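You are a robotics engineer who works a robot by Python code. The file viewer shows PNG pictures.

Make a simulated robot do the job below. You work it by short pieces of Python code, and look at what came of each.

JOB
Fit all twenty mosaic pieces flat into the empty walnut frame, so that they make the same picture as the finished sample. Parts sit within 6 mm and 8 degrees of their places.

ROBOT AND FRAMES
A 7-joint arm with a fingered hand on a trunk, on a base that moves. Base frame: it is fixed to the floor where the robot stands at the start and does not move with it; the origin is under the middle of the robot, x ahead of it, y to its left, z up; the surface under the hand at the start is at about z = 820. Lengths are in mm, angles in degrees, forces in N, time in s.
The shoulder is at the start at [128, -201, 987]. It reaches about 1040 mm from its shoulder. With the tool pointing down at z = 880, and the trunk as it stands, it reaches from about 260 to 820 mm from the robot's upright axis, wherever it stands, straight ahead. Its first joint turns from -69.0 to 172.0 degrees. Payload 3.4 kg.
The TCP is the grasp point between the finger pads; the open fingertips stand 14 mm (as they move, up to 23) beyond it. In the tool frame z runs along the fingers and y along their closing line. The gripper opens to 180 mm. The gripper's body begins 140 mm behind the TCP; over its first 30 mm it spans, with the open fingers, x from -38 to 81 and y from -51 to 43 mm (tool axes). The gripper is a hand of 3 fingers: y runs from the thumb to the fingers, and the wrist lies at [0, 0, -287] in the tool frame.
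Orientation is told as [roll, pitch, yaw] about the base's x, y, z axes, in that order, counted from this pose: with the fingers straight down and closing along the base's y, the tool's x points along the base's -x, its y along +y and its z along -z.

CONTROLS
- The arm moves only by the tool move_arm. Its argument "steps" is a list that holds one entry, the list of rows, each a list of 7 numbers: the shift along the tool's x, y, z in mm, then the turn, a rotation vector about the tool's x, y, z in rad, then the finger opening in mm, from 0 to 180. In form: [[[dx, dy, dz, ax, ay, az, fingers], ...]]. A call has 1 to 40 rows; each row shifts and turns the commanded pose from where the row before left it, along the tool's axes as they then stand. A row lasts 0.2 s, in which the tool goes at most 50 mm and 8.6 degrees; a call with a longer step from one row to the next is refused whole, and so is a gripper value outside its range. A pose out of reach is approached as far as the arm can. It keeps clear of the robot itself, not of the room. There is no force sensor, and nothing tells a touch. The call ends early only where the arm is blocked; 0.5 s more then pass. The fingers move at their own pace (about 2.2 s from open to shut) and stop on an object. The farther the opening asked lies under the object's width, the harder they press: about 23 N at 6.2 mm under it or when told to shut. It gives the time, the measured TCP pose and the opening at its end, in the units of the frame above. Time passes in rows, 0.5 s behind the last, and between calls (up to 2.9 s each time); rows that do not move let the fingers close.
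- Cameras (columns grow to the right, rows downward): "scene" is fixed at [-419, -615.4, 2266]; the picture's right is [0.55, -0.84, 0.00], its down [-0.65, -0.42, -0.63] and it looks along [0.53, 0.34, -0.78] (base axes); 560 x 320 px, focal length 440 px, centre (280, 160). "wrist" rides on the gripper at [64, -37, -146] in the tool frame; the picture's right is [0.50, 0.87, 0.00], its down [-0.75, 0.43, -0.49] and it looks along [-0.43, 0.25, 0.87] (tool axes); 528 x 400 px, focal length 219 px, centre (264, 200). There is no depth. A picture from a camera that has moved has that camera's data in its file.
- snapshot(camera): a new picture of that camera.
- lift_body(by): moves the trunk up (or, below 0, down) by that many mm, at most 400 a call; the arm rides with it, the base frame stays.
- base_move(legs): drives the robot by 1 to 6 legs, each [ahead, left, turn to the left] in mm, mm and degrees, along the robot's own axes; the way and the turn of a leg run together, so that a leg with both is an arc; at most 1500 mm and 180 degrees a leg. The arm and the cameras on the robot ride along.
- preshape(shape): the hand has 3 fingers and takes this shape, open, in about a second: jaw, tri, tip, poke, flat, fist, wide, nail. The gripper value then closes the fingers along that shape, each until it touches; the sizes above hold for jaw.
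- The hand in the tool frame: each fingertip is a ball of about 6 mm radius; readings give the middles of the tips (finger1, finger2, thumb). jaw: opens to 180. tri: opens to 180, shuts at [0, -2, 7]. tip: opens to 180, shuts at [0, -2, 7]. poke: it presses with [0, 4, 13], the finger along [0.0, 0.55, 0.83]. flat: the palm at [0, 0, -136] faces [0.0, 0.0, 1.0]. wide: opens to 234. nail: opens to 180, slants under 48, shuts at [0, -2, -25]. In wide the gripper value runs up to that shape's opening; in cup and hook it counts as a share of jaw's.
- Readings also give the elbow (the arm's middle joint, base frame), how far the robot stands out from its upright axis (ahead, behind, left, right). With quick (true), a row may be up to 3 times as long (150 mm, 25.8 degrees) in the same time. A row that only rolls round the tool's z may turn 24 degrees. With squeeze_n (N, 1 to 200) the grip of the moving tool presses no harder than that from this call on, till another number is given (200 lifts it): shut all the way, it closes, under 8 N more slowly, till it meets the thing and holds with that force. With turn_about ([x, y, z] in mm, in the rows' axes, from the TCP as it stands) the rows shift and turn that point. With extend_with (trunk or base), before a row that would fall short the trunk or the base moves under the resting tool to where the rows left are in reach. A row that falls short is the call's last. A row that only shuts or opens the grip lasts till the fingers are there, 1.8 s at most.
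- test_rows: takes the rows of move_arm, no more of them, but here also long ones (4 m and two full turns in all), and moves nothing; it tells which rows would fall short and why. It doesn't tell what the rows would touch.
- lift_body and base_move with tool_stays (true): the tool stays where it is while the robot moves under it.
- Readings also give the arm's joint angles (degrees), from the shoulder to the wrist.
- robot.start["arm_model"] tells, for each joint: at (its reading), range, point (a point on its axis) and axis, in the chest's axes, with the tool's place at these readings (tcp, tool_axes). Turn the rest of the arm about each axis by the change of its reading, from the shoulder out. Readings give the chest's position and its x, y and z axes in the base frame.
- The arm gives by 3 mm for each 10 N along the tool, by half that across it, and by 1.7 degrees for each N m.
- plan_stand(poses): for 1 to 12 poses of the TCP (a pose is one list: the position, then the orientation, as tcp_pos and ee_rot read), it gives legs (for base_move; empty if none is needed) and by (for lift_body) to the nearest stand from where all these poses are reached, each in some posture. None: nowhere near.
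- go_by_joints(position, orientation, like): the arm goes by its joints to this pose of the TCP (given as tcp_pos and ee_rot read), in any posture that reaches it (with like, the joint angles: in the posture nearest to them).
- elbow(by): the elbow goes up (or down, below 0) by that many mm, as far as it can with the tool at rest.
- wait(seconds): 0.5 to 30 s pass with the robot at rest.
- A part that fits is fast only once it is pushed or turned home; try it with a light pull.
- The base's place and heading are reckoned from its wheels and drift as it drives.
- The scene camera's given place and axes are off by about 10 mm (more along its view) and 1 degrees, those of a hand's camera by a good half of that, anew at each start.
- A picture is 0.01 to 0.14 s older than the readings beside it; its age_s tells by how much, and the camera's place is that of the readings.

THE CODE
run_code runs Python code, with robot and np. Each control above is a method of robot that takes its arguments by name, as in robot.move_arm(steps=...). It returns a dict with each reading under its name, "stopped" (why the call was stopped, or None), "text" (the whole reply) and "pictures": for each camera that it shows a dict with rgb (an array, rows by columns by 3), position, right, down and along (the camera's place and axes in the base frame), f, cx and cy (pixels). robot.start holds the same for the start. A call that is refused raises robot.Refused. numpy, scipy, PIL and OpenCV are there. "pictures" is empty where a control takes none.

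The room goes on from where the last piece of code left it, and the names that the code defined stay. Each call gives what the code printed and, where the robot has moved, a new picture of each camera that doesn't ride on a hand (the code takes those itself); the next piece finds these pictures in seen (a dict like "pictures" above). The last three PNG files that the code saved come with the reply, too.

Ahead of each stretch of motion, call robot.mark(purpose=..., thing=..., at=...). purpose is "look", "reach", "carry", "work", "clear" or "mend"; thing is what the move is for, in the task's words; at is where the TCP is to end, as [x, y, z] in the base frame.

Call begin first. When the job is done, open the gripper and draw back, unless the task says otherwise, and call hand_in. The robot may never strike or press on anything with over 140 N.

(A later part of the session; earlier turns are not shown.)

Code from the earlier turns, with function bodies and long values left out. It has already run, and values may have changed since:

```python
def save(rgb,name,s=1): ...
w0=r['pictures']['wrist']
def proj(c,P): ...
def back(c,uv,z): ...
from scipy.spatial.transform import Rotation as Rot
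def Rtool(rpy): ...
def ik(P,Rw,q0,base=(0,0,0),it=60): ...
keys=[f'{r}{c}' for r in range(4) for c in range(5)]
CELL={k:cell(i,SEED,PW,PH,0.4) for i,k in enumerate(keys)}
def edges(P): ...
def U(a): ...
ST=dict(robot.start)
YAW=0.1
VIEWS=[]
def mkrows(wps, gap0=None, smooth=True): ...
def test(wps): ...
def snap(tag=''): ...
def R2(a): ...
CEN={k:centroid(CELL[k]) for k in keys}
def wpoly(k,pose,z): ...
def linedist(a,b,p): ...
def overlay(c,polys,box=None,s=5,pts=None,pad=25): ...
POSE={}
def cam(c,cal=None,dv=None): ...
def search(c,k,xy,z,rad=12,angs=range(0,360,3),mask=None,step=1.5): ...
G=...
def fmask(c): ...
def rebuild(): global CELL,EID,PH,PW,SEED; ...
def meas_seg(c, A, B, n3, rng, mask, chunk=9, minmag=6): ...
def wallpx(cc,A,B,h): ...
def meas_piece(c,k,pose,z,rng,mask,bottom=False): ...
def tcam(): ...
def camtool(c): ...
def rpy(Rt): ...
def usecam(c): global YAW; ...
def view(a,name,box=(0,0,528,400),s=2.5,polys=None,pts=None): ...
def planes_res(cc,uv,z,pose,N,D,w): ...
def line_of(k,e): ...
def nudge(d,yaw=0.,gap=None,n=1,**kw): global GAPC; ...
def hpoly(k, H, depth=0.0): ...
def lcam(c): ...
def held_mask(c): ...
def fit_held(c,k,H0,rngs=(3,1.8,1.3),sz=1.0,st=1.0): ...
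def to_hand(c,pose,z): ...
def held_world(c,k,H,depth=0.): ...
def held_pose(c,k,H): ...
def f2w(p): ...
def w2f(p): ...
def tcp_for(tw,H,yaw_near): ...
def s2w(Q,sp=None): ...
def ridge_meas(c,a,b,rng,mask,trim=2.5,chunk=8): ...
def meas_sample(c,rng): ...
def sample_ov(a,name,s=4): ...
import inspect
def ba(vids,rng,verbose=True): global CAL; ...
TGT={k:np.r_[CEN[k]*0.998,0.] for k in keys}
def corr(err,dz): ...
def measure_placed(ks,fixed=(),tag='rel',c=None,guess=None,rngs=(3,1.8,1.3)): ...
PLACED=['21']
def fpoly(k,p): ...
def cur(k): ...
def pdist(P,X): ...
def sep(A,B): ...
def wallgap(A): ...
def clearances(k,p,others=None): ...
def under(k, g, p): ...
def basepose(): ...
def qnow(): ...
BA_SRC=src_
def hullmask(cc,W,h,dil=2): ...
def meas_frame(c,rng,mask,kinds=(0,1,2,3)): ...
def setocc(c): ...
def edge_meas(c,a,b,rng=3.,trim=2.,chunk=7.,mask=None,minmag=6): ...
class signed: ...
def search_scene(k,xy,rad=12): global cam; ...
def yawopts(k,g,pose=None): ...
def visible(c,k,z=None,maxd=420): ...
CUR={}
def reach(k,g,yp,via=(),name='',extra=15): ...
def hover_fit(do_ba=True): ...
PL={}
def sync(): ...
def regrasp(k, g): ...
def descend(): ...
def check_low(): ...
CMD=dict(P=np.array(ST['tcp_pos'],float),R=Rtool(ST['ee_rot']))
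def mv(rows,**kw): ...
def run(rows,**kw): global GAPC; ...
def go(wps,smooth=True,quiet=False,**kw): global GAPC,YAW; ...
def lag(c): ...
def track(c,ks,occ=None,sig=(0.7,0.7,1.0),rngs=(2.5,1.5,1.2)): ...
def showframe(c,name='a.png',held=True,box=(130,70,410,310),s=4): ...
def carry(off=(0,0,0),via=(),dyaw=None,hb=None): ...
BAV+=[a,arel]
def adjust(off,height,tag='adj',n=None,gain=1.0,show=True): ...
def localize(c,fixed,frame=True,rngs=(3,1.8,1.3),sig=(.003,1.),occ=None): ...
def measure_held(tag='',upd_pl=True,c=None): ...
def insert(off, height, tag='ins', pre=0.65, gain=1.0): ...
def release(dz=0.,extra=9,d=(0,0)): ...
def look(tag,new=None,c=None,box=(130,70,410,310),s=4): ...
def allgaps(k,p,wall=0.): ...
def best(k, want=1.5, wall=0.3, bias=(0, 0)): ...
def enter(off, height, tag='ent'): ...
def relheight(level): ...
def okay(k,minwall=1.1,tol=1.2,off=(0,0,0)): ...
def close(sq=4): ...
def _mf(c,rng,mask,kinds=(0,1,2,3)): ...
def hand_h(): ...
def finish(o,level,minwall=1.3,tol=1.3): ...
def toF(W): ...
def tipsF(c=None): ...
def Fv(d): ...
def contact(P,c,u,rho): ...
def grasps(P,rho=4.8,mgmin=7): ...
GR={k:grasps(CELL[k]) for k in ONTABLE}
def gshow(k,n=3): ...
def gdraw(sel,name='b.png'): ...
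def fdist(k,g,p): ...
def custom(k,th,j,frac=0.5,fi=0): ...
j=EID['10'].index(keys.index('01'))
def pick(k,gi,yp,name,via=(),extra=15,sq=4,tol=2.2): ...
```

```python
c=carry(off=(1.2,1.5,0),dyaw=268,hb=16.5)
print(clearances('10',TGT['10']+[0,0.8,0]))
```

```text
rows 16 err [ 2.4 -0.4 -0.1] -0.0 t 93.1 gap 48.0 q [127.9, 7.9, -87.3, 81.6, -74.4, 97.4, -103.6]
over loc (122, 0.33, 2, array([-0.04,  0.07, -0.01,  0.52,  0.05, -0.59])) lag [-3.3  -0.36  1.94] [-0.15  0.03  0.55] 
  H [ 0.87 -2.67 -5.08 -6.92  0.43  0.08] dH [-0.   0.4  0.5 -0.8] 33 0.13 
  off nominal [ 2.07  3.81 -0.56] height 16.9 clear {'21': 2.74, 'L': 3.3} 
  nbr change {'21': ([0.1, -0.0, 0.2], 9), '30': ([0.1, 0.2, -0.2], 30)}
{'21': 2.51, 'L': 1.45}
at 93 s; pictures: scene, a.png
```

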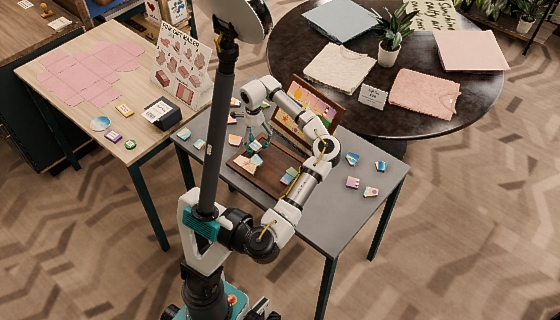

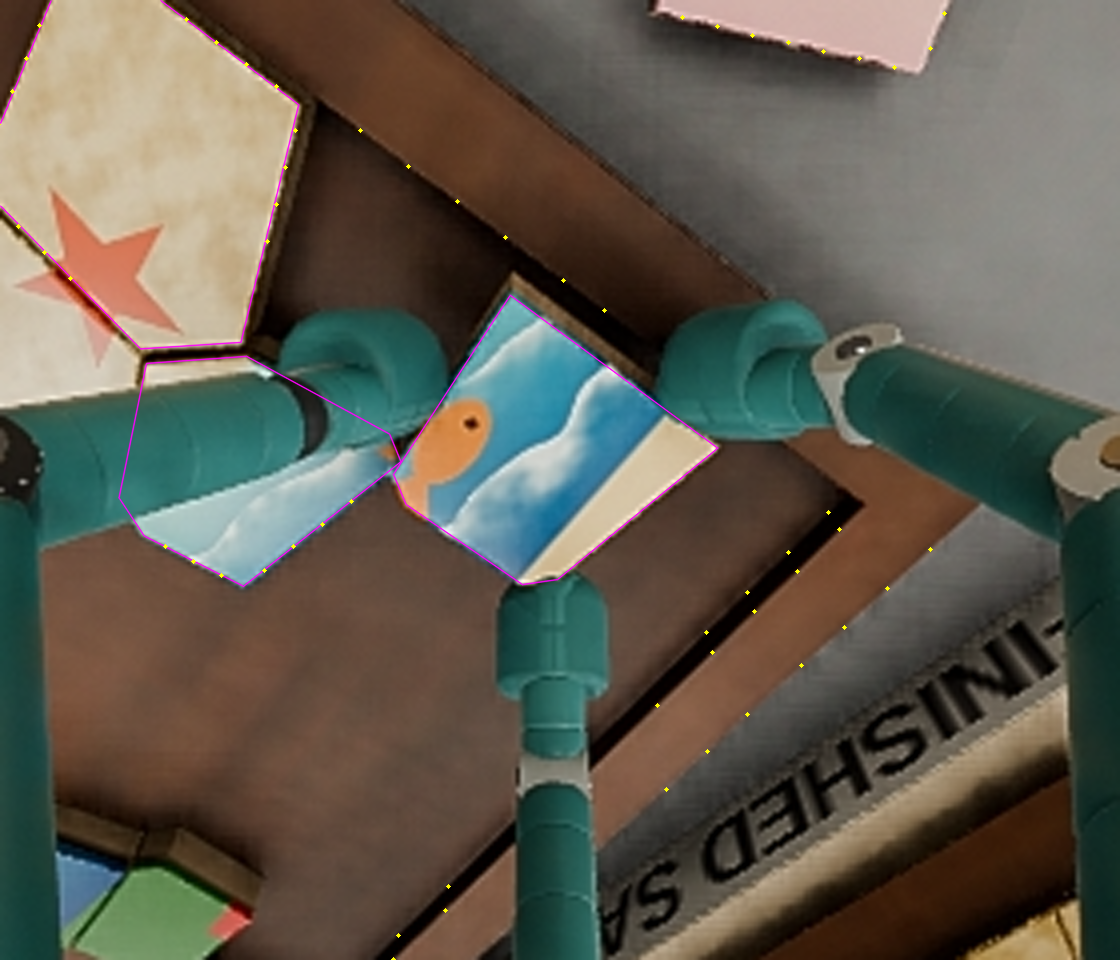

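```python
LAGM=np.array([-2.0,0.3,1.1]); LAGR=Rot.from_rotvec(np.radians([-0.05,-0.1,0.3])).as_matrix()
def usecmd():
    global YAW
    ST['tcp_pos']=(CMD['P']+LAGM).tolist(); ST['ee_rot']=rpy(LAGR@CMD['R']).tolist(); y=ST['ee_rot'][2]; YAW=y+360*round((YAW-y)/360)
for fn,old in((carry,'usecam(c)'),(reach,'usecam(VIEWS[-1])')):
    s_=inspect.getsource(fn).replace(old,'usecmd()'); globals()[fn.__name__.upper()+'_SRC']=s_; exec(s_)
o=(0.1,0.9,0); c=insert(o,relheight(1)+0.6,pre=0.6)
c=finish(o,1,minwall=0.1,tol=1.1)
```

```text
t 94.3 tcp [553.5, 125.2, 856.1] gap 48.0 tips [[24.0, 15.1, 6.6], [-26.9, 14.9, 6.7], [0.1, -30.2, 7.1]] 
ins loc (130, 0.38, 2, array([-0.04, -0.05,  0.01, -0.12,  0.45,  0.92])) lag [-2.86 -0.46  1.38] [-0.07 -0.02  0.44] 
  H [ 0.84 -2.7  -4.87 -7.68  0.26  0.04] dH [-0.  -0.   0.2 -0.8] 33 0.06 
  off nominal [ 0.09  1.28 -0.86] height 3.9 clear {'21': 2.83, 'L': 1.2} 
  nbr change {'21': ([0.1, -0.0, 0.1], 10), '30': ([-0.1, -0.0, 0.0], 30)}
  cmd [ -2.63   2.37 -12.7 ] got [ -2.21   2.28 -13.25]
tcp over support 15.6
t 95.5 tcp [553.3, 125.5, 856.2] gap 56.8 tips [[30.0, 17.9, 6.7], [-30.5, 16.6, 8.4], [-0.9, -34.3, 7.2]] 
rel10 loc (132, 0.35, 1, array([-0.04, -0.07,  0.02, -0.21,  0.48,  0.85])) lag [-3.17 -0.2   1.38] [-0.04 -0.02  0.51]
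  flat check: top 0.44 tilt [-0.  -0.1] 33 0.06
   10 off [-0.31  0.62 -1.39] change [ 0. -0. -0.] (21, 5) 0.1 
  clear {'21': 2.72, 'L': 0.6}
drop shift [-0.4  -0.66 -0.53] in hand [-0.47 -0.61]
at 96 s; pictures: scene, a.png
```

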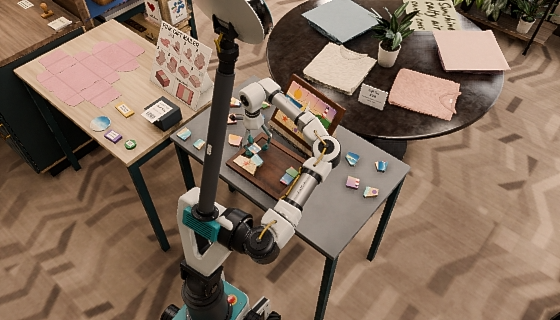

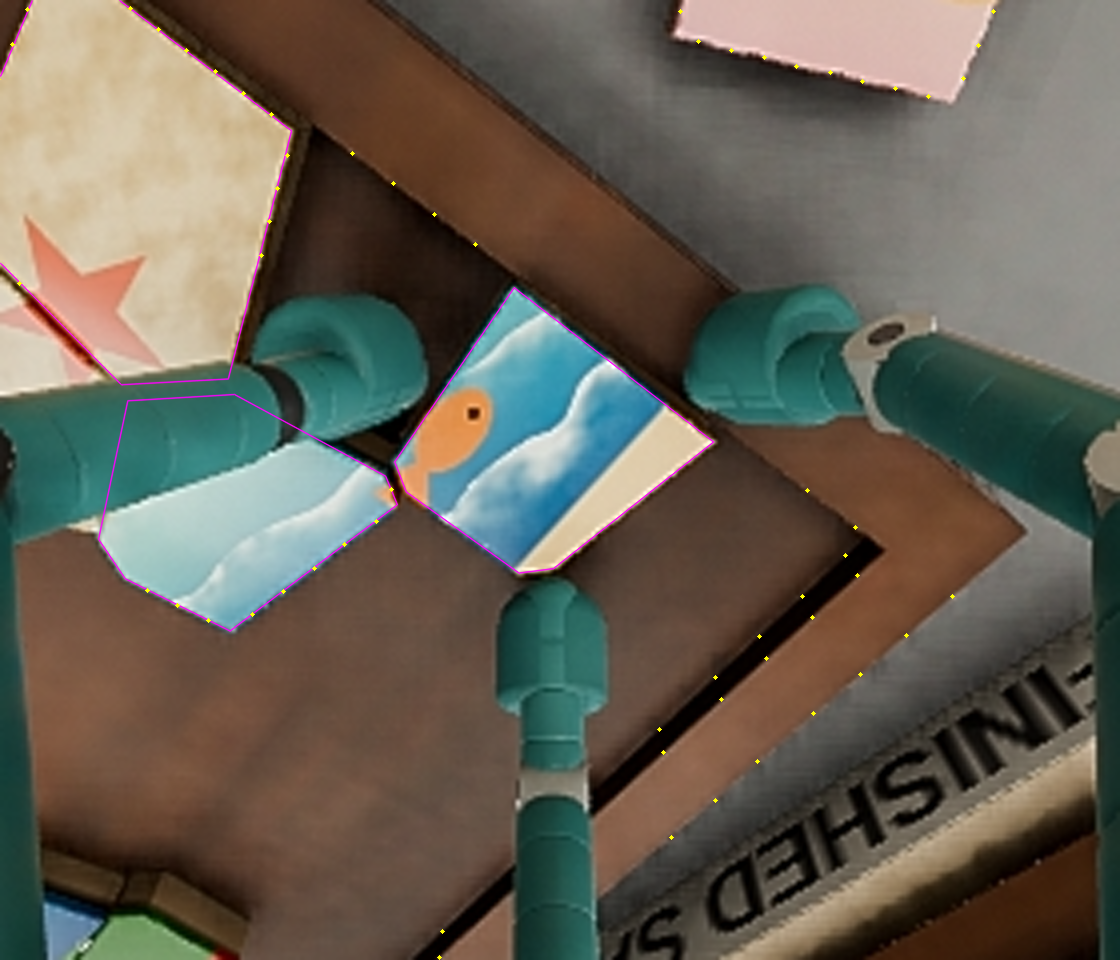

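```python
from scipy.spatial import ConvexHull, cKDTree
Rs=Rot.from_rotvec(G['SP'][:3]).as_matrix(); so_=G['SP'][3:]
board=np.array([[sx*148,sy*115,z] for sx in(-1,1) for sy in(-1,1) for z in(0,-28)])@Rs.T+so_; print(board.round(0))
ex=Rs[:,0].copy(); ex[2]=0; ex/=np.linalg.norm(ex); ey=np.cross([0,0,1],ex)
c=[v for v in VIEWS if v['tag']=='hov24'][0]
for nm,p,z in(('ledge front right',(444,447),846),('ledge',(369,441),822.4),('wedge back',(135,479),822.4)):
    X=back(cam(c),np.array(p)/2,z); print(nm,X.round(0),((X-so_)@np.c_[ex,ey]).round(0))
def sbox(a0,a1,b0,b1,z0,z1): return np.array([np.r_[(so_+a*ex+b*ey)[:2],z] for a in(a0,a1) for b in(b0,b1) for z in(z0,z1)])
ledge=sbox(-156,156,-112,-60,822,862); wedge=np.vstack([sbox(-140,140,-60,100,822,823),board[[3,7]]-Rs[:,1]*30,board[[1,5]]])
def surf(P,step=8):
    h=ConvexHull(P); out=[]
    for s in h.simplices:
        a,b,c_=P[s]; n=int(max(np.linalg.norm(b-a),np.linalg.norm(c_-a))/step)+1
        out+=[a+(b-a)*i/n+(c_-a)*j/n for i in range(n+1) for j in range(n+1-i)]
    return np.array(out)
OBST=cKDTree(np.vstack([surf(board),surf(ledge),surf(wedge)]))
def hand_spheres(P,yaw,gap):
    S=[]; r=gap/2+6
    for a in(30,150,270):
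        u=np.r_[U(a+yaw),0]
        for rr,z,rad in((r,-7,7),(r+10,0,13),(r+22,24,10),((r+22+72)/2,50,10),(np.interp(gap,[40,72,123],[64,70,78]),77,12),(55,110,13),(38,140,14)): S.append((*(P+u*rr+[0,0,z]),rad))
    u=np.r_[U(210+yaw),0]
    S+=[(*(P+u*74+[0,0,155]),22),(*(P+u*55+[0,0,185]),22),(*(P+[0,0,165]),52),(*(P+[0,0,215]),48),(*(P+[0,0,287]),62)]
    return S
def pathcheck(wps,base=None):
    rows,S=mkrows(wps); q=qnow(); worst=(1e9,); wa=1e9
    for s in S:
        H=np.array(hand_spheres(s[:3],s[3],max(s[4],40))); d=OBST.query(H[:,:3])[0]-H[:,3]
        if d.min()<worst[0]: worst=(round(d.min()),int(d.argmin()),s[:4].round(0).tolist())
        q,e,el=ik(s[:3],Rtool([0,0,s[3]]),q,base or basepose(),8); W=s[:3]+[0,0,287]; A=el+np.linspace(0,1,12)[:,None]*(W-el); wa=min(wa,(OBST.query(A)[0]-55).min())
    return worst,round(wa)
_test=test
def test(w):
    t=_test(w); pc=pathcheck(w); print('sample clearance hand',pc[0],'forearm',pc[1])
    return t if min(pc[0][0],pc[1])>CLR[0] else 'too near the sample'
CLR=[12]
save(overlay(c,[board[[0,2,6,4]],ledge[[1,3,7,5]],wedge[[0,2,6,4]]],box=[0,0,528,400],s=2),'a.png'); save(overlay(w0,[board[[0,2,6,4]],ledge[[1,3,7,5]],wedge[[0,2,6,4]]],box=[0,0,528,400],s=2),'b.png')
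for k in('11','23','04','32'):
    print(k,POSE[k].round(0),[(y,int((lambda H:(OBST.query(H[:,:3])[0]-H[:,3]).min())(np.array(hand_spheres(np.r_[POSE[k][:2],842],y,62))))) for y in range(-10,360,40)])
```

```text
[[ 714.  159.  866.]
 [ 736.  153.  850.]
 [ 841.  126. 1055.]
 [ 863.  120. 1039.]
 [ 639. -127.  867.]
 [ 661. -133.  851.]
 [ 765. -161. 1055.]
 [ 788. -166. 1040.]]
ledge front right [ 624. -144.  846.] [168. -76.]
ledge [ 671. -138.  822.] [150. -31.]
wedge back [ 813. -130.  822.] [107. 104.]
11 [ 772. -360.   23.] [(-10, 145), (30, 128), (70, 122), (110, 145), (150, 128), (190, 122), (230, 103), (270, 117), (310, 122), (350, 145)]
23 [ 740. -244.  265.] [(-10, 35), (30, 12), (70, 14), (110, 35), (150, 12), (190, 14), (230, -8), (270, 12), (310, 14), (350, 35)]
04 [ 627. -303.  106.] [(-10, 122), (30, 94), (70, 99), (110, 122), (150, 94), (190, 90), (230, 89), (270, 94), (310, 99), (350, 122)]
32 [ 625. -384.   18.] [(-10, 202), (30, 174), (70, 177), (110, 202), (150, 174), (190, 169), (230, 159), (270, 174), (310, 177), (350, 202)]
at 96 s; pictures: a.png, b.png
```

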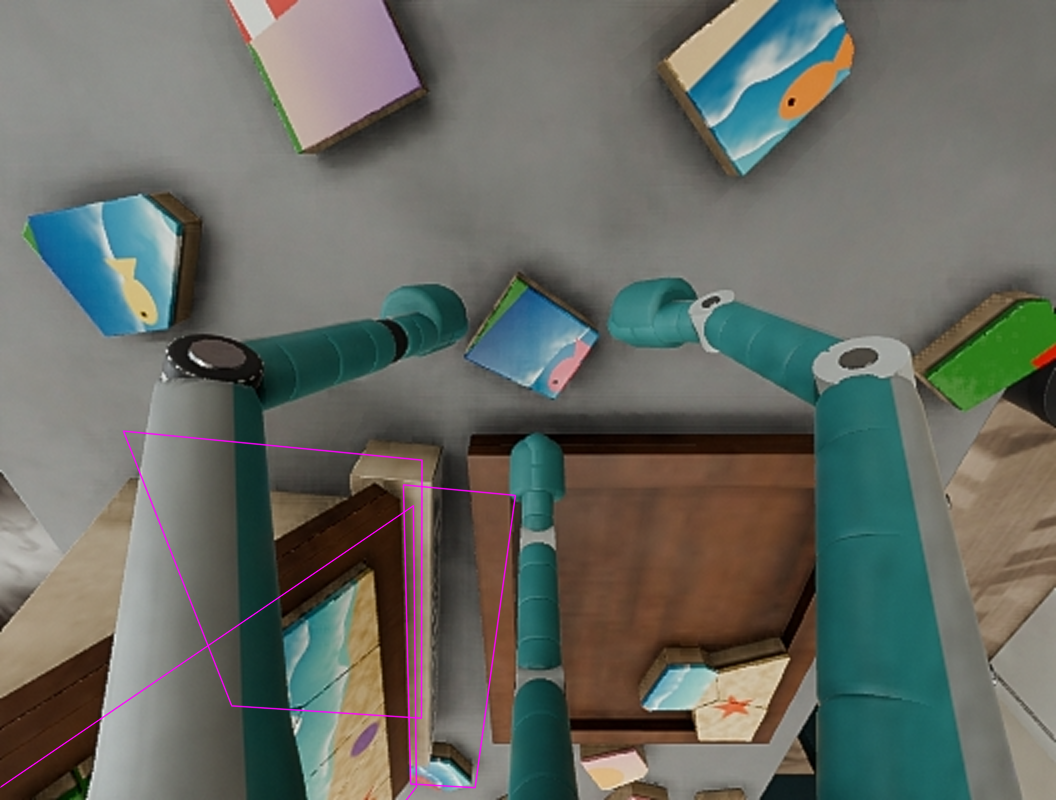

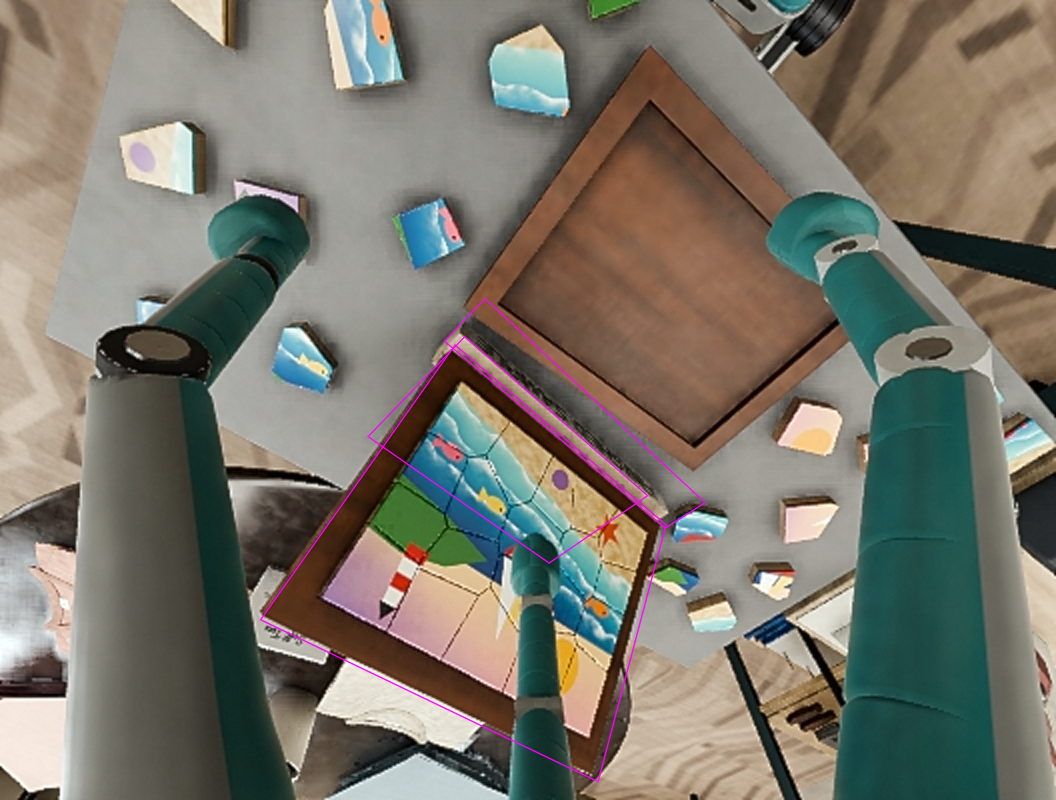

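```python
ledge=sbox(-156,156,-86,-28,822,862); wedge=np.vstack([sbox(-118,118,-60,108,822,823),board[[3,7]]*0.9+board[[3,7]].mean(0)*0.1-Rs[:,1]*30])
OBST=cKDTree(np.vstack([surf(board),surf(ledge),surf(wedge)])); print(yawopts('11',GR['11'][0]))
c=pick('11',0,235,'dark blue sea, row 2 column 2',via=[(545,-130),(625,-270)])
```

```text
([(155, 235.0, 114.4, -139, 49), (513, -5.0, 234.4, 101, -71)], 0.0, 0.0)
sample clearance hand (27, 8, [567.0, -168.0, 898.0, 252.0]) forearm 155
rows 17 err [-3.  -0.5 -3.2] 0.2 t 100.1 gap 57.4 q [125.9, 41.5, -91.1, 48.6, -87.8, 104.0, -138.0]
11 search [2. 0. 0.] [0.92 0.8 ]
['04', '11', '23'] (56, 1.25, 12, array([-0.11,  0.54,  0.97,  0.78,  0.27, -1.68]))
n 995 682 120 med [0.51, 0.33, 0.63] out [25, 1, 0] cal [ 0.34 -0.27 -0.02] [-2.386  1.587 -0.046 -0.001] sd [0.05 0.05 0.07] [0.25 0.42 0.68]
{'F': ([521.47, 26.25, -97.58], [0.32, 0.31, 0.07]), 'fi': ([252.29, 185.86], [0.31, 0.22]), 'fo': ([294.12, 228.35], [0.35, 0.27]), 'zr': (841.26, 0.65), 'zf': (832.52, 0.66), 'zt': (822.38, 0.65), 'zp': (836.48, 0.65), 'zq': (848.21, 0.66), 'g': (0.74, 0.06), 'bias': (0.1, 0.03), 'P': ([251.19, 183.89], [0.56, 0.41])} max seed move 3.6
low (63, 0.6, 8, array([ 0.03,  0.86,  0.1 ,  0.28, -0.7 , -2.62])) offset in hand [-1.67 -0.69  0.72  0.97] tips z [6.9 8.5 6.8]
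t 102.6 tcp [772.4, -362.4, 843.5] gap 39.9 tips [[23.1, 13.5, 7.1], [-22.6, 14.1, 7.1], [0.4, -26.1, 7.1]] 
held [  -2.55    2.98   -3.97 -210.22   -0.6     2.46] vs plan [-1.22 -0.14  1.03  1.78 -0.6   2.46] 33 0.16
at 103 s; pictures: scene, a.png, g.png
```

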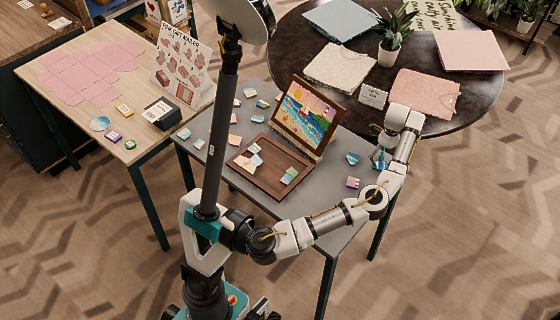

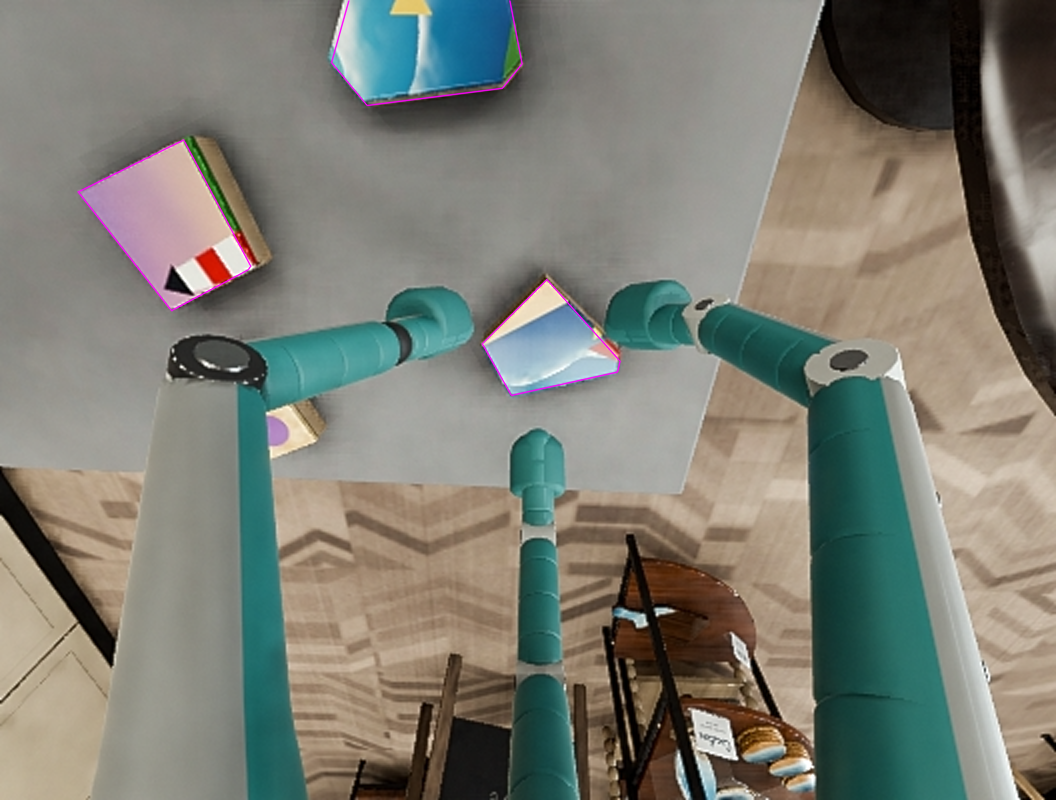

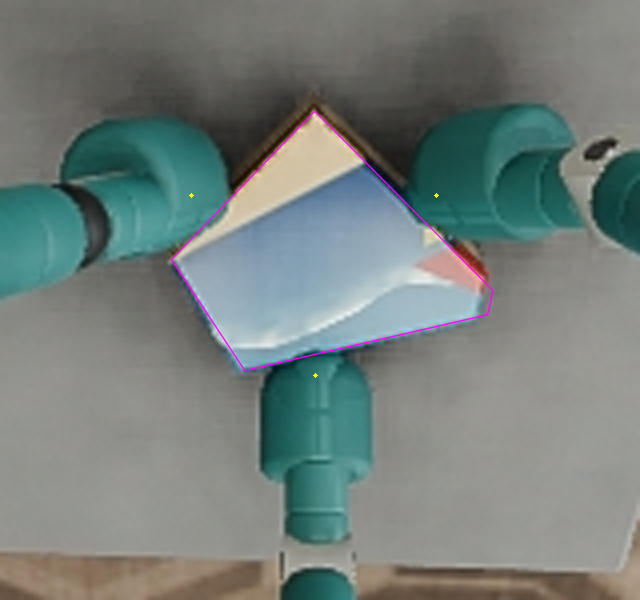

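```python
ah=len(VIEWS)-3; ch=VIEWS[ah]; print(ch['tag'],BAV[-1]==ah)
BAV.remove(ah); ba(BAV,1.8,False); ba(BAV,1.4)
ch['dv']=np.zeros(6)
for o in('04','23','11'):
    b,alt=search(ch,o,POSE[o][:2],G['zp'],5,np.arange(-5,5.1,1)+POSE[o][2],fmask(ch),0.5); print(o,(b[1:4]-POSE[o]).round(1),b[4:].round(2))
    if o=='11': POSE[o]=b[1:4].copy()
save(np.vstack([overlay(ch,[wpoly(o,POSE[o],G['zp']) for o in('04','23','11')],box=[30,0,330,210],s=4)]),'a.png')
save(overlay(VIEWS[-2],[],box=[215,130,330,225],s=8),'b.png')
```

```text
hov11 True
n 935 682 119 med [0.49, 0.33, 0.56] out [21, 1, 0] cal [ 0.36 -0.29  0.04] [-2.364  1.716 -0.216 -0.001] sd [0.05 0.06 0.07] [0.27 0.43 0.69]
{'F': ([521.35, 26.26, -97.58], [0.33, 0.32, 0.07]), 'fi': ([252.15, 185.83], [0.32, 0.24]), 'fo': ([293.97, 228.33], [0.37, 0.29]), 'zr': (841.28, 0.65), 'zf': (832.54, 0.66), 'zt': (822.37, 0.65), 'zp': (836.5, 0.65), 'zq': (848.22, 0.66), 'g': (0.77, 0.06), 'bias': (0.11, 0.03), 'P': ([251.32, 184.04], [0.58, 0.43])} max seed move 3.5
04 [-0.5  3.  -1. ] [0.97 0.97]
23 [ 2.  2. -2.] [0.89 0.84]
11 [-2.   0.5 -1. ] [0.93 0.88]
at 103 s; pictures: a.png, b.png
```

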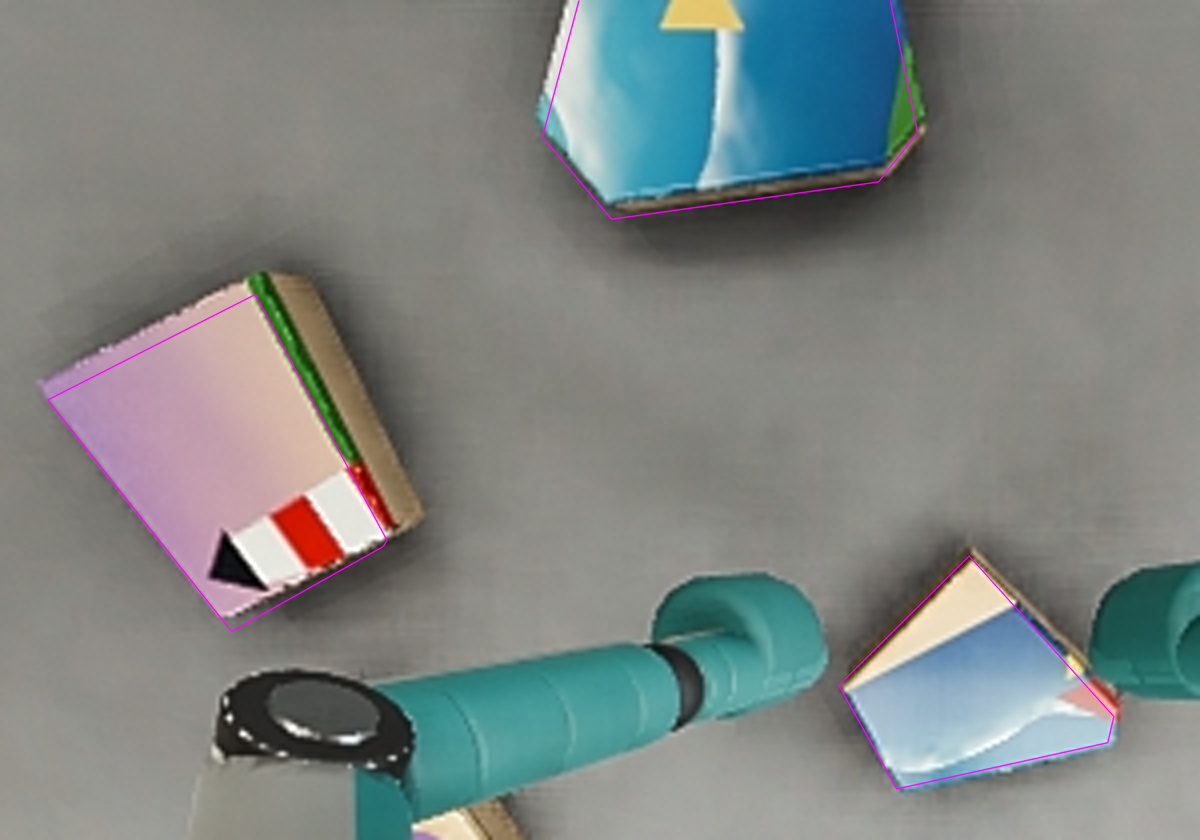

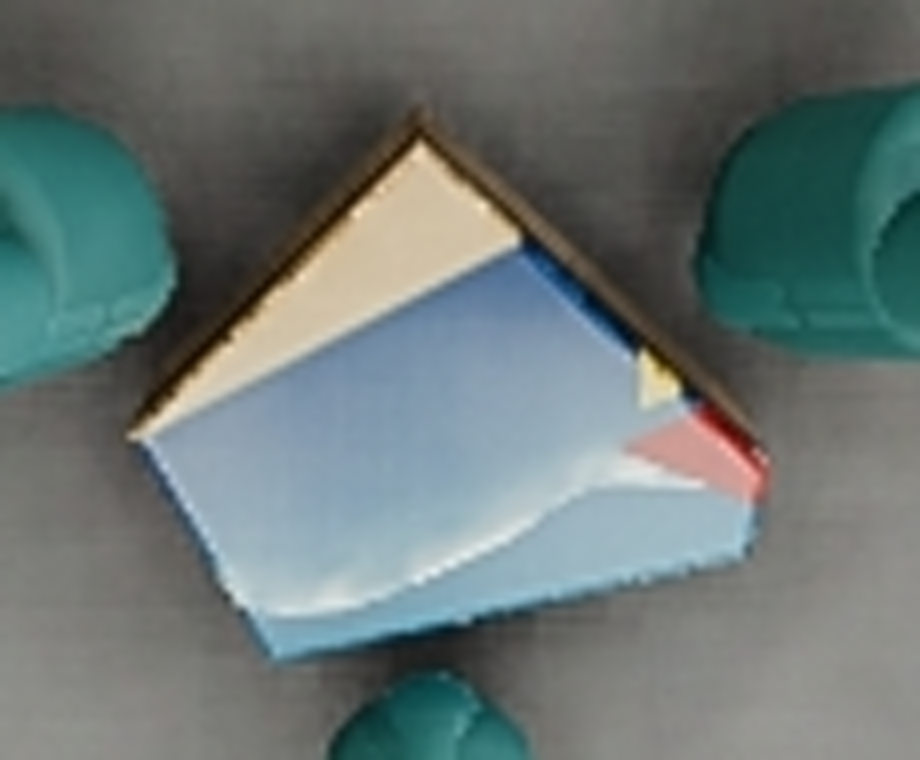

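```python
ch['dv']=np.array([0,0,0,-0.8,-2.6,0.]); print(localize(ch,['04','23'],frame=False,rngs=(2,1.3),sig=(.006,2.)))
b,alt=search(ch,'11',POSE['11'][:2],G['zp'],5,np.arange(-5,5.1,1)+POSE['11'][2],fmask(ch),0.5); POSE['11']=b[1:4].copy(); print(b)
ch['sig']=[.006,.006,.004,2,2,1.5]
BA_SRC=BA_SRC.replace("    return MP,MF,MS","    RES[:]=[r1,r2,r3,inst]\n    return MP,MF,MS"); RES=[]; exec(BA_SRC)
BAV.append(ah); ba(BAV,1.5,False); MP,MF,MS=ba(BAV,1.4); print((ch['dv']*[57.3,57.3,57.3,1,1,1]).round(2))
r1,r2,r3,inst=RES
from collections import defaultdict
D=defaultdict(list)
for m,r in zip(MS,r3): D[(BAV[int(m[0])],keys[int(m[1])],(keys+list('RTLB'))[int(m[2])])].append(r)
print({k:np.round(v,1).tolist() for k,v in D.items() if abs(np.mean(v))>0.9})
D=defaultdict(list)
for m,r in zip(MP,r1):
    if m[4]==0: D[(VIEWS[BAV[int(m[0])]]['tag'],inst[int(m[1])],(keys+list('RTLB'))[int(m[3])])].append(r)
print({k:(round(float(np.mean(v)),1),len(v)) for k,v in D.items() if abs(np.mean(v))>1.5})
save(overlay(ch,[wpoly(o,POSE[o],G['zp']) for o in('04','23','11')],box=[30,0,330,210],s=4),'a.png'); sample_ov(0,'b.png')
```

```text
(41, 0.68, 2, array([-0.26,  0.62,  0.06,  1.09, -1.5 , -3.44]))
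[   1.35125397  771.94554733 -362.15063359   21.92282206    0.92902692    0.84445411]
n 999 682 121 med [0.5, 0.33, 0.61] out [27, 1, 0] cal [ 0.35 -0.3   0.03] [-2.346  1.642 -0.016 -0.001] sd [0.05 0.05 0.07] [0.26 0.43 0.69]
{'F': ([521.33, 26.22, -97.57], [0.33, 0.31, 0.07]), 'fi': ([252.15, 185.77], [0.32, 0.23]), 'fo': ([293.95, 228.25], [0.36, 0.28]), 'zr': (841.26, 0.65), 'zf': (832.52, 0.66), 'zt': (822.38, 0.65), 'zp': (836.47, 0.65), 'zq': (848.21, 0.66), 'g': (0.75, 0.06), 'bias': (0.1, 0.03), 'P': ([251.01, 183.85], [0.57, 0.41])} max seed move 3.6
[-0.56  0.36  0.02  0.43 -0.55 -2.59]
{(0, '02', 'T'): [1.3, 1.5, 1.7], (0, '03', '04'): [1.0, 0.9, 1.1, 1.2], (0, '03', 'T'): [1.9, 1.5], (0, '04', 'T'): [2.0, 2.2, 1.8], (0, '04', '14'): [1.2, 2.3, 2.7], (0, '10', '11'): [1.3], (0, '20', '21'): [0.9, 1.1], (0, '22', '32'): [-1.0], (0, '30', 'B'): [1.0], (1, '20', 'L'): [0.9], (1, '21', '30'): [-1.5], (1, '30', 'B'): [1.1], (1, '30', 'L'): [1.0, 1.0], (1, '34', 'R'): [2.0, 1.2]}
{('start', '24', '14'): (-2.7, 3), ('start', '32', '22'): (-2.4, 1), ('start', '22', '12'): (-2.8, 2), ('start', '13', '12'): (-2.0, 1), ('in21a', '14', '23'): (-2.5, 1), ('in21a', '22', '12'): (-2.8, 2), ('in21a', '33', '23'): (1.8, 1), ('hov21', '14', 'R'): (2.6, 2), ('low21', '14', 'R'): (2.1, 3), ('low21', '14', '23'): (4.1, 1), ('low21', '10', '11'): (-1.6, 3), ('low21', '10', 'L'): (-1.7, 4), ('touch21b', '14', '23'): (3.0, 1), ('over21', '01', '11'): (2.4, 1), ('over21', '34', 'R'): (2.0, 1), ('over21', '34', '33'): (2.2, 1), ('hov30', '24', '14'): (-2.2, 2), ('rel', '01', '11'): (2.4, 1), ('hov24', '10', '21'): (1.6, 1), ('hov24', '14', '23'): (4.0, 1), ('hov24', '24', '23'): (-1.8, 5), ('hov14', '14', 'R'): (-4.6, 2), ('hov14', '14', '04'): (1.6, 5), ('hov14', '14', '23'): (2.8,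 1), ('hov11', '11', '22'): (-6.1, 1), ('hov11', '23', '14'): (3.0, 1)}
at 103 s; pictures: a.png, b.png
```

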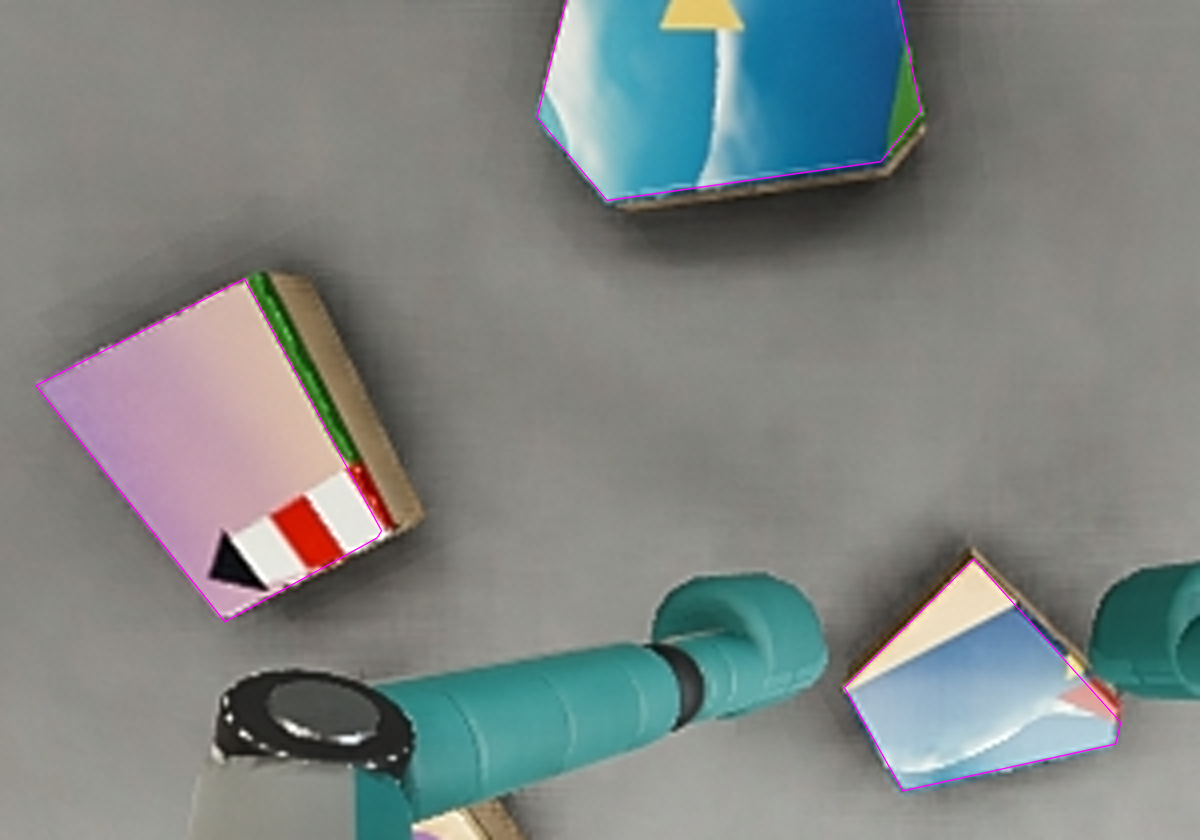

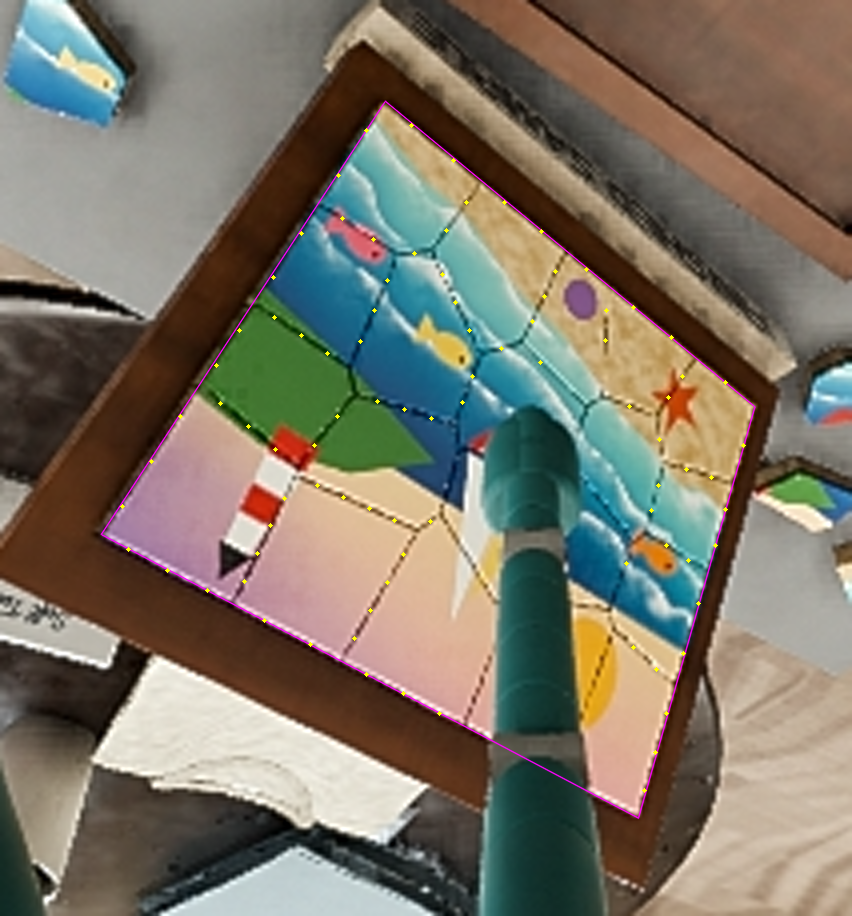

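```python
BADE={('04','14'),('24','14')}
_mp=meas_piece
def meas_piece(c,k,pose,z,rng,mask,bottom=False):
    return [r for r in _mp(c,k,pose,z,rng,mask,bottom) if r[1]==1 or (k,(keys+list('RTLB'))[r[0]]) not in BADE]
def report():
    r1,r2,r3,inst=RES; D=defaultdict(list)
    for m,r in zip(MS,r3): D[(BAV[int(m[0])],keys[int(m[1])],(keys+list('RTLB'))[int(m[2])])].append(r)
    print({k:np.round(v,1).tolist() for k,v in D.items() if abs(np.mean(v))>1.2}); D=defaultdict(list)
    for m,r in zip(MP,r1):
        if m[4]==0: D[(VIEWS[BAV[int(m[0])]]['tag'],inst[int(m[1])],(keys+list('RTLB'))[int(m[3])])].append(r)
    print({k:(round(float(np.mean(v)),1),len(v)) for k,v in D.items() if abs(np.mean(v))>1.6 and len(v)>1})
ba(BAV,1.6,False); MP,MF,MS=ba(BAV,1.4); report(); print((ch['dv']*[57.3,57.3,57.3,1,1,1]).round(2)); sync()
for v in VIEWS[-2:]:
    v['dv']=ch['dv'].copy(); print(v['tag'],localize(v,['04','23']+(['11'] if v['tag'][0]=='l' else []),frame=False,rngs=(2,1.3),sig=(.006,2.)),camtool(v)[0].round(1),rpy(camtool(v)[1]).round(2))
c=VIEWS[-1]
with signed(): H,n,e=fit_held(c,'11',CUR['H'],rngs=(2,1.3),sz=5,st=2); print(H.round(2),n,e)
save(overlay(c,[held_world(c,'11',H)],box=[215,130,330,235],s=8,pts=proj(tcam(),c['tips'])),'b.png')
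```

```text
n 968 682 122 med [0.47, 0.34, 0.41] out [19, 2, 0] cal [ 0.34 -0.27  0.03] [-2.487  1.65  -0.264 -0.   ] sd [0.05 0.06 0.07] [0.27 0.43 0.69]
{'F': ([521.36, 26.31, -97.57], [0.33, 0.32, 0.07]), 'fi': ([252.16, 185.81], [0.32, 0.23]), 'fo': ([293.97, 228.31], [0.36, 0.28]), 'zr': (841.29, 0.65), 'zf': (832.54, 0.66), 'zt': (822.37, 0.65), 'zp': (836.48, 0.65), 'zq': (848.2, 0.66), 'g': (0.68, 0.06), 'bias': (0.1, 0.03), 'P': ([250.67, 184.61], [0.57, 0.41])} max seed move 3.1
{(0, '13', '23'): [-1.6, -1.3, -1.7], (1, '21', '30'): [-1.6], (1, '34', 'R'): [1.7, 0.8]}
{('start', '22', '12'): (-3.5, 2), ('in21a', '22', '12'): (-3.5, 2), ('hov21', '14', 'R'): (2.2, 2), ('low21', '14', 'R'): (1.8, 3), ('low21', '10', 'L'): (-1.8, 4), ('hov24', '24', '23'): (-2.3, 5), ('hov14', '14', 'R'): (-4.8, 2)}
[-0.24  0.07  0.   -0.6  -1.58 -1.85]
low11 (41, 0.62, 5, array([-0.61, -1.04,  0.19, -5.24,  0.39, -2.31])) [ 769.7 -363.3  841.8] [   1.21    0.14 -124.96]
grip11 (29, 0.55, 3, array([-0.29,  0.24,  0.78,  0.03, -0.43, -0.08])) [ 772.4 -363.4  843.5] [  -0.04   -0.35 -124.38]
[  -1.45    2.74   -6.66 -211.7     0.09   -0.44] 33 0.13679059822035436
at 103 s; pictures: b.png
```

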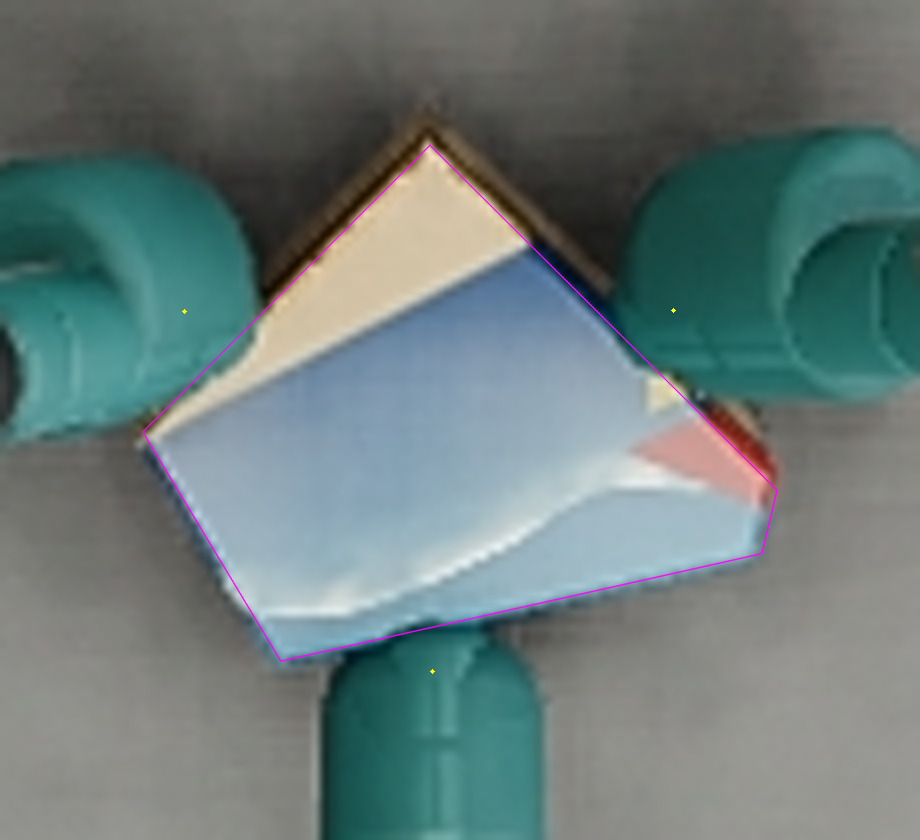

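```python
robot.mark(purpose='mend',thing='mosaic piece (dark blue sea, row 2 column 2)',at=[772.,-362.,841.])
run(nudge([0,0,0],gap=46)+nudge([0,0,-2.4],gap=46)+nudge([0,0,0],gap=0),squeeze_n=4)
c=snap('grip11'); c['dv']=np.array([0,0,0,0,-1,-0.5])
def f2depth(c,k,H):
    # distance in px from finger2's tip centre to the top edge; tells the grip depth
    lc=lcam(c); uv=proj(lc,hpoly(k,H)); t=c['tips'][1].copy(); t[2]=7.1; p=proj(tcam(),t); Pp=uv[::-1] if linedist(uv[0],uv[1],uv.mean(0))>0 else uv; return float(abs(pdist(Pp,p)[0]))
H0=H.copy(); H0[2]=-5
with signed(): H,n,e=fit_held(c,'11',H0,rngs=(3,2,1.3),sz=1,st=2); print(H.round(2),n,e,f2depth(c,'11',H)); CUR['H']=H
save(overlay(c,[held_world(c,'11',H)],box=[215,130,330,235],s=8,pts=proj(tcam(),c['tips'])),'b.png')
```

```text
t 104.7 tcp [772.8, -361.7, 841.3] gap 40.5 tips [[23.1, 13.5, 7.1], [-22.9, 14.2, 6.9], [0.4, -26.1, 7.1]] 
[  -1.08    3.04   -5.08 -212.13    0.44   -1.06] 34 0.14360381484280746 4.040038860081425
at 105 s; pictures: scene, b.png
```

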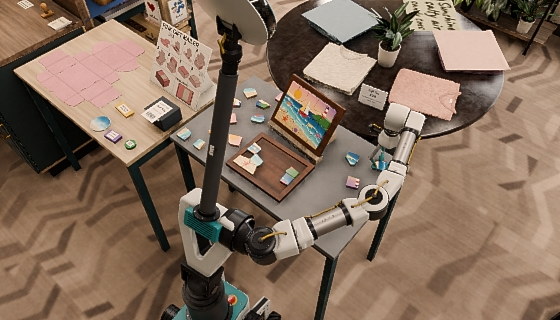

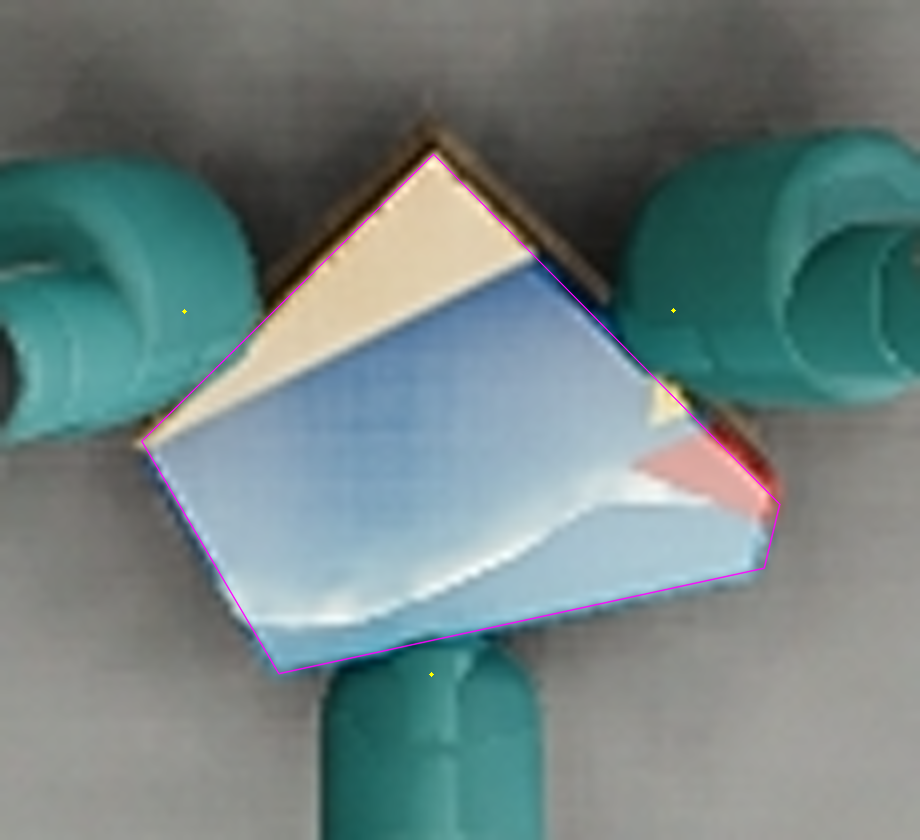

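```python
o=best('11',1.1); oa=best('11',2.8); c=carry(off=oa,dyaw=114,via=[(625,-270),(545,-130)])
```

```text
best [ 0.28  1.09 -0.64] {'21': 1.03, '10': 1.61}
best [ 1.48  2.45 -0.64] {'21': 2.65, '10': 2.72}
sample clearance hand (40, 15, [576.0, -184.0, 895.0, 174.0]) forearm 154
rows 21 err [ 2.3  1.  -0.2] 0.1 t 110.1 gap 40.6 q [134.8, 15.5, -94.0, 89.5, -67.9, 92.5, 49.8]
over loc (143, 0.52, 2, array([0.01, 0.11, 0.05, 0.52, 0.64, 0.72])) lag [-2.31  0.9   0.27] [ 0.16 -0.13  0.47] 
  H [  -1.33    3.05   -4.75 -211.76    0.38   -0.11] dH [-0.2  0.   0.3  0.4] 33 0.18 
  off nominal [-0.32  4.33 -0.1 ] height 17.9 clear {'21': 3.81, '10': 0.85} 
  nbr change {'21': ([0.3, 0.5, 0.4], 7), '10': ([-0.2, -0.1, -0.3], 10)}
at 110 s; pictures: scene, a.png
```

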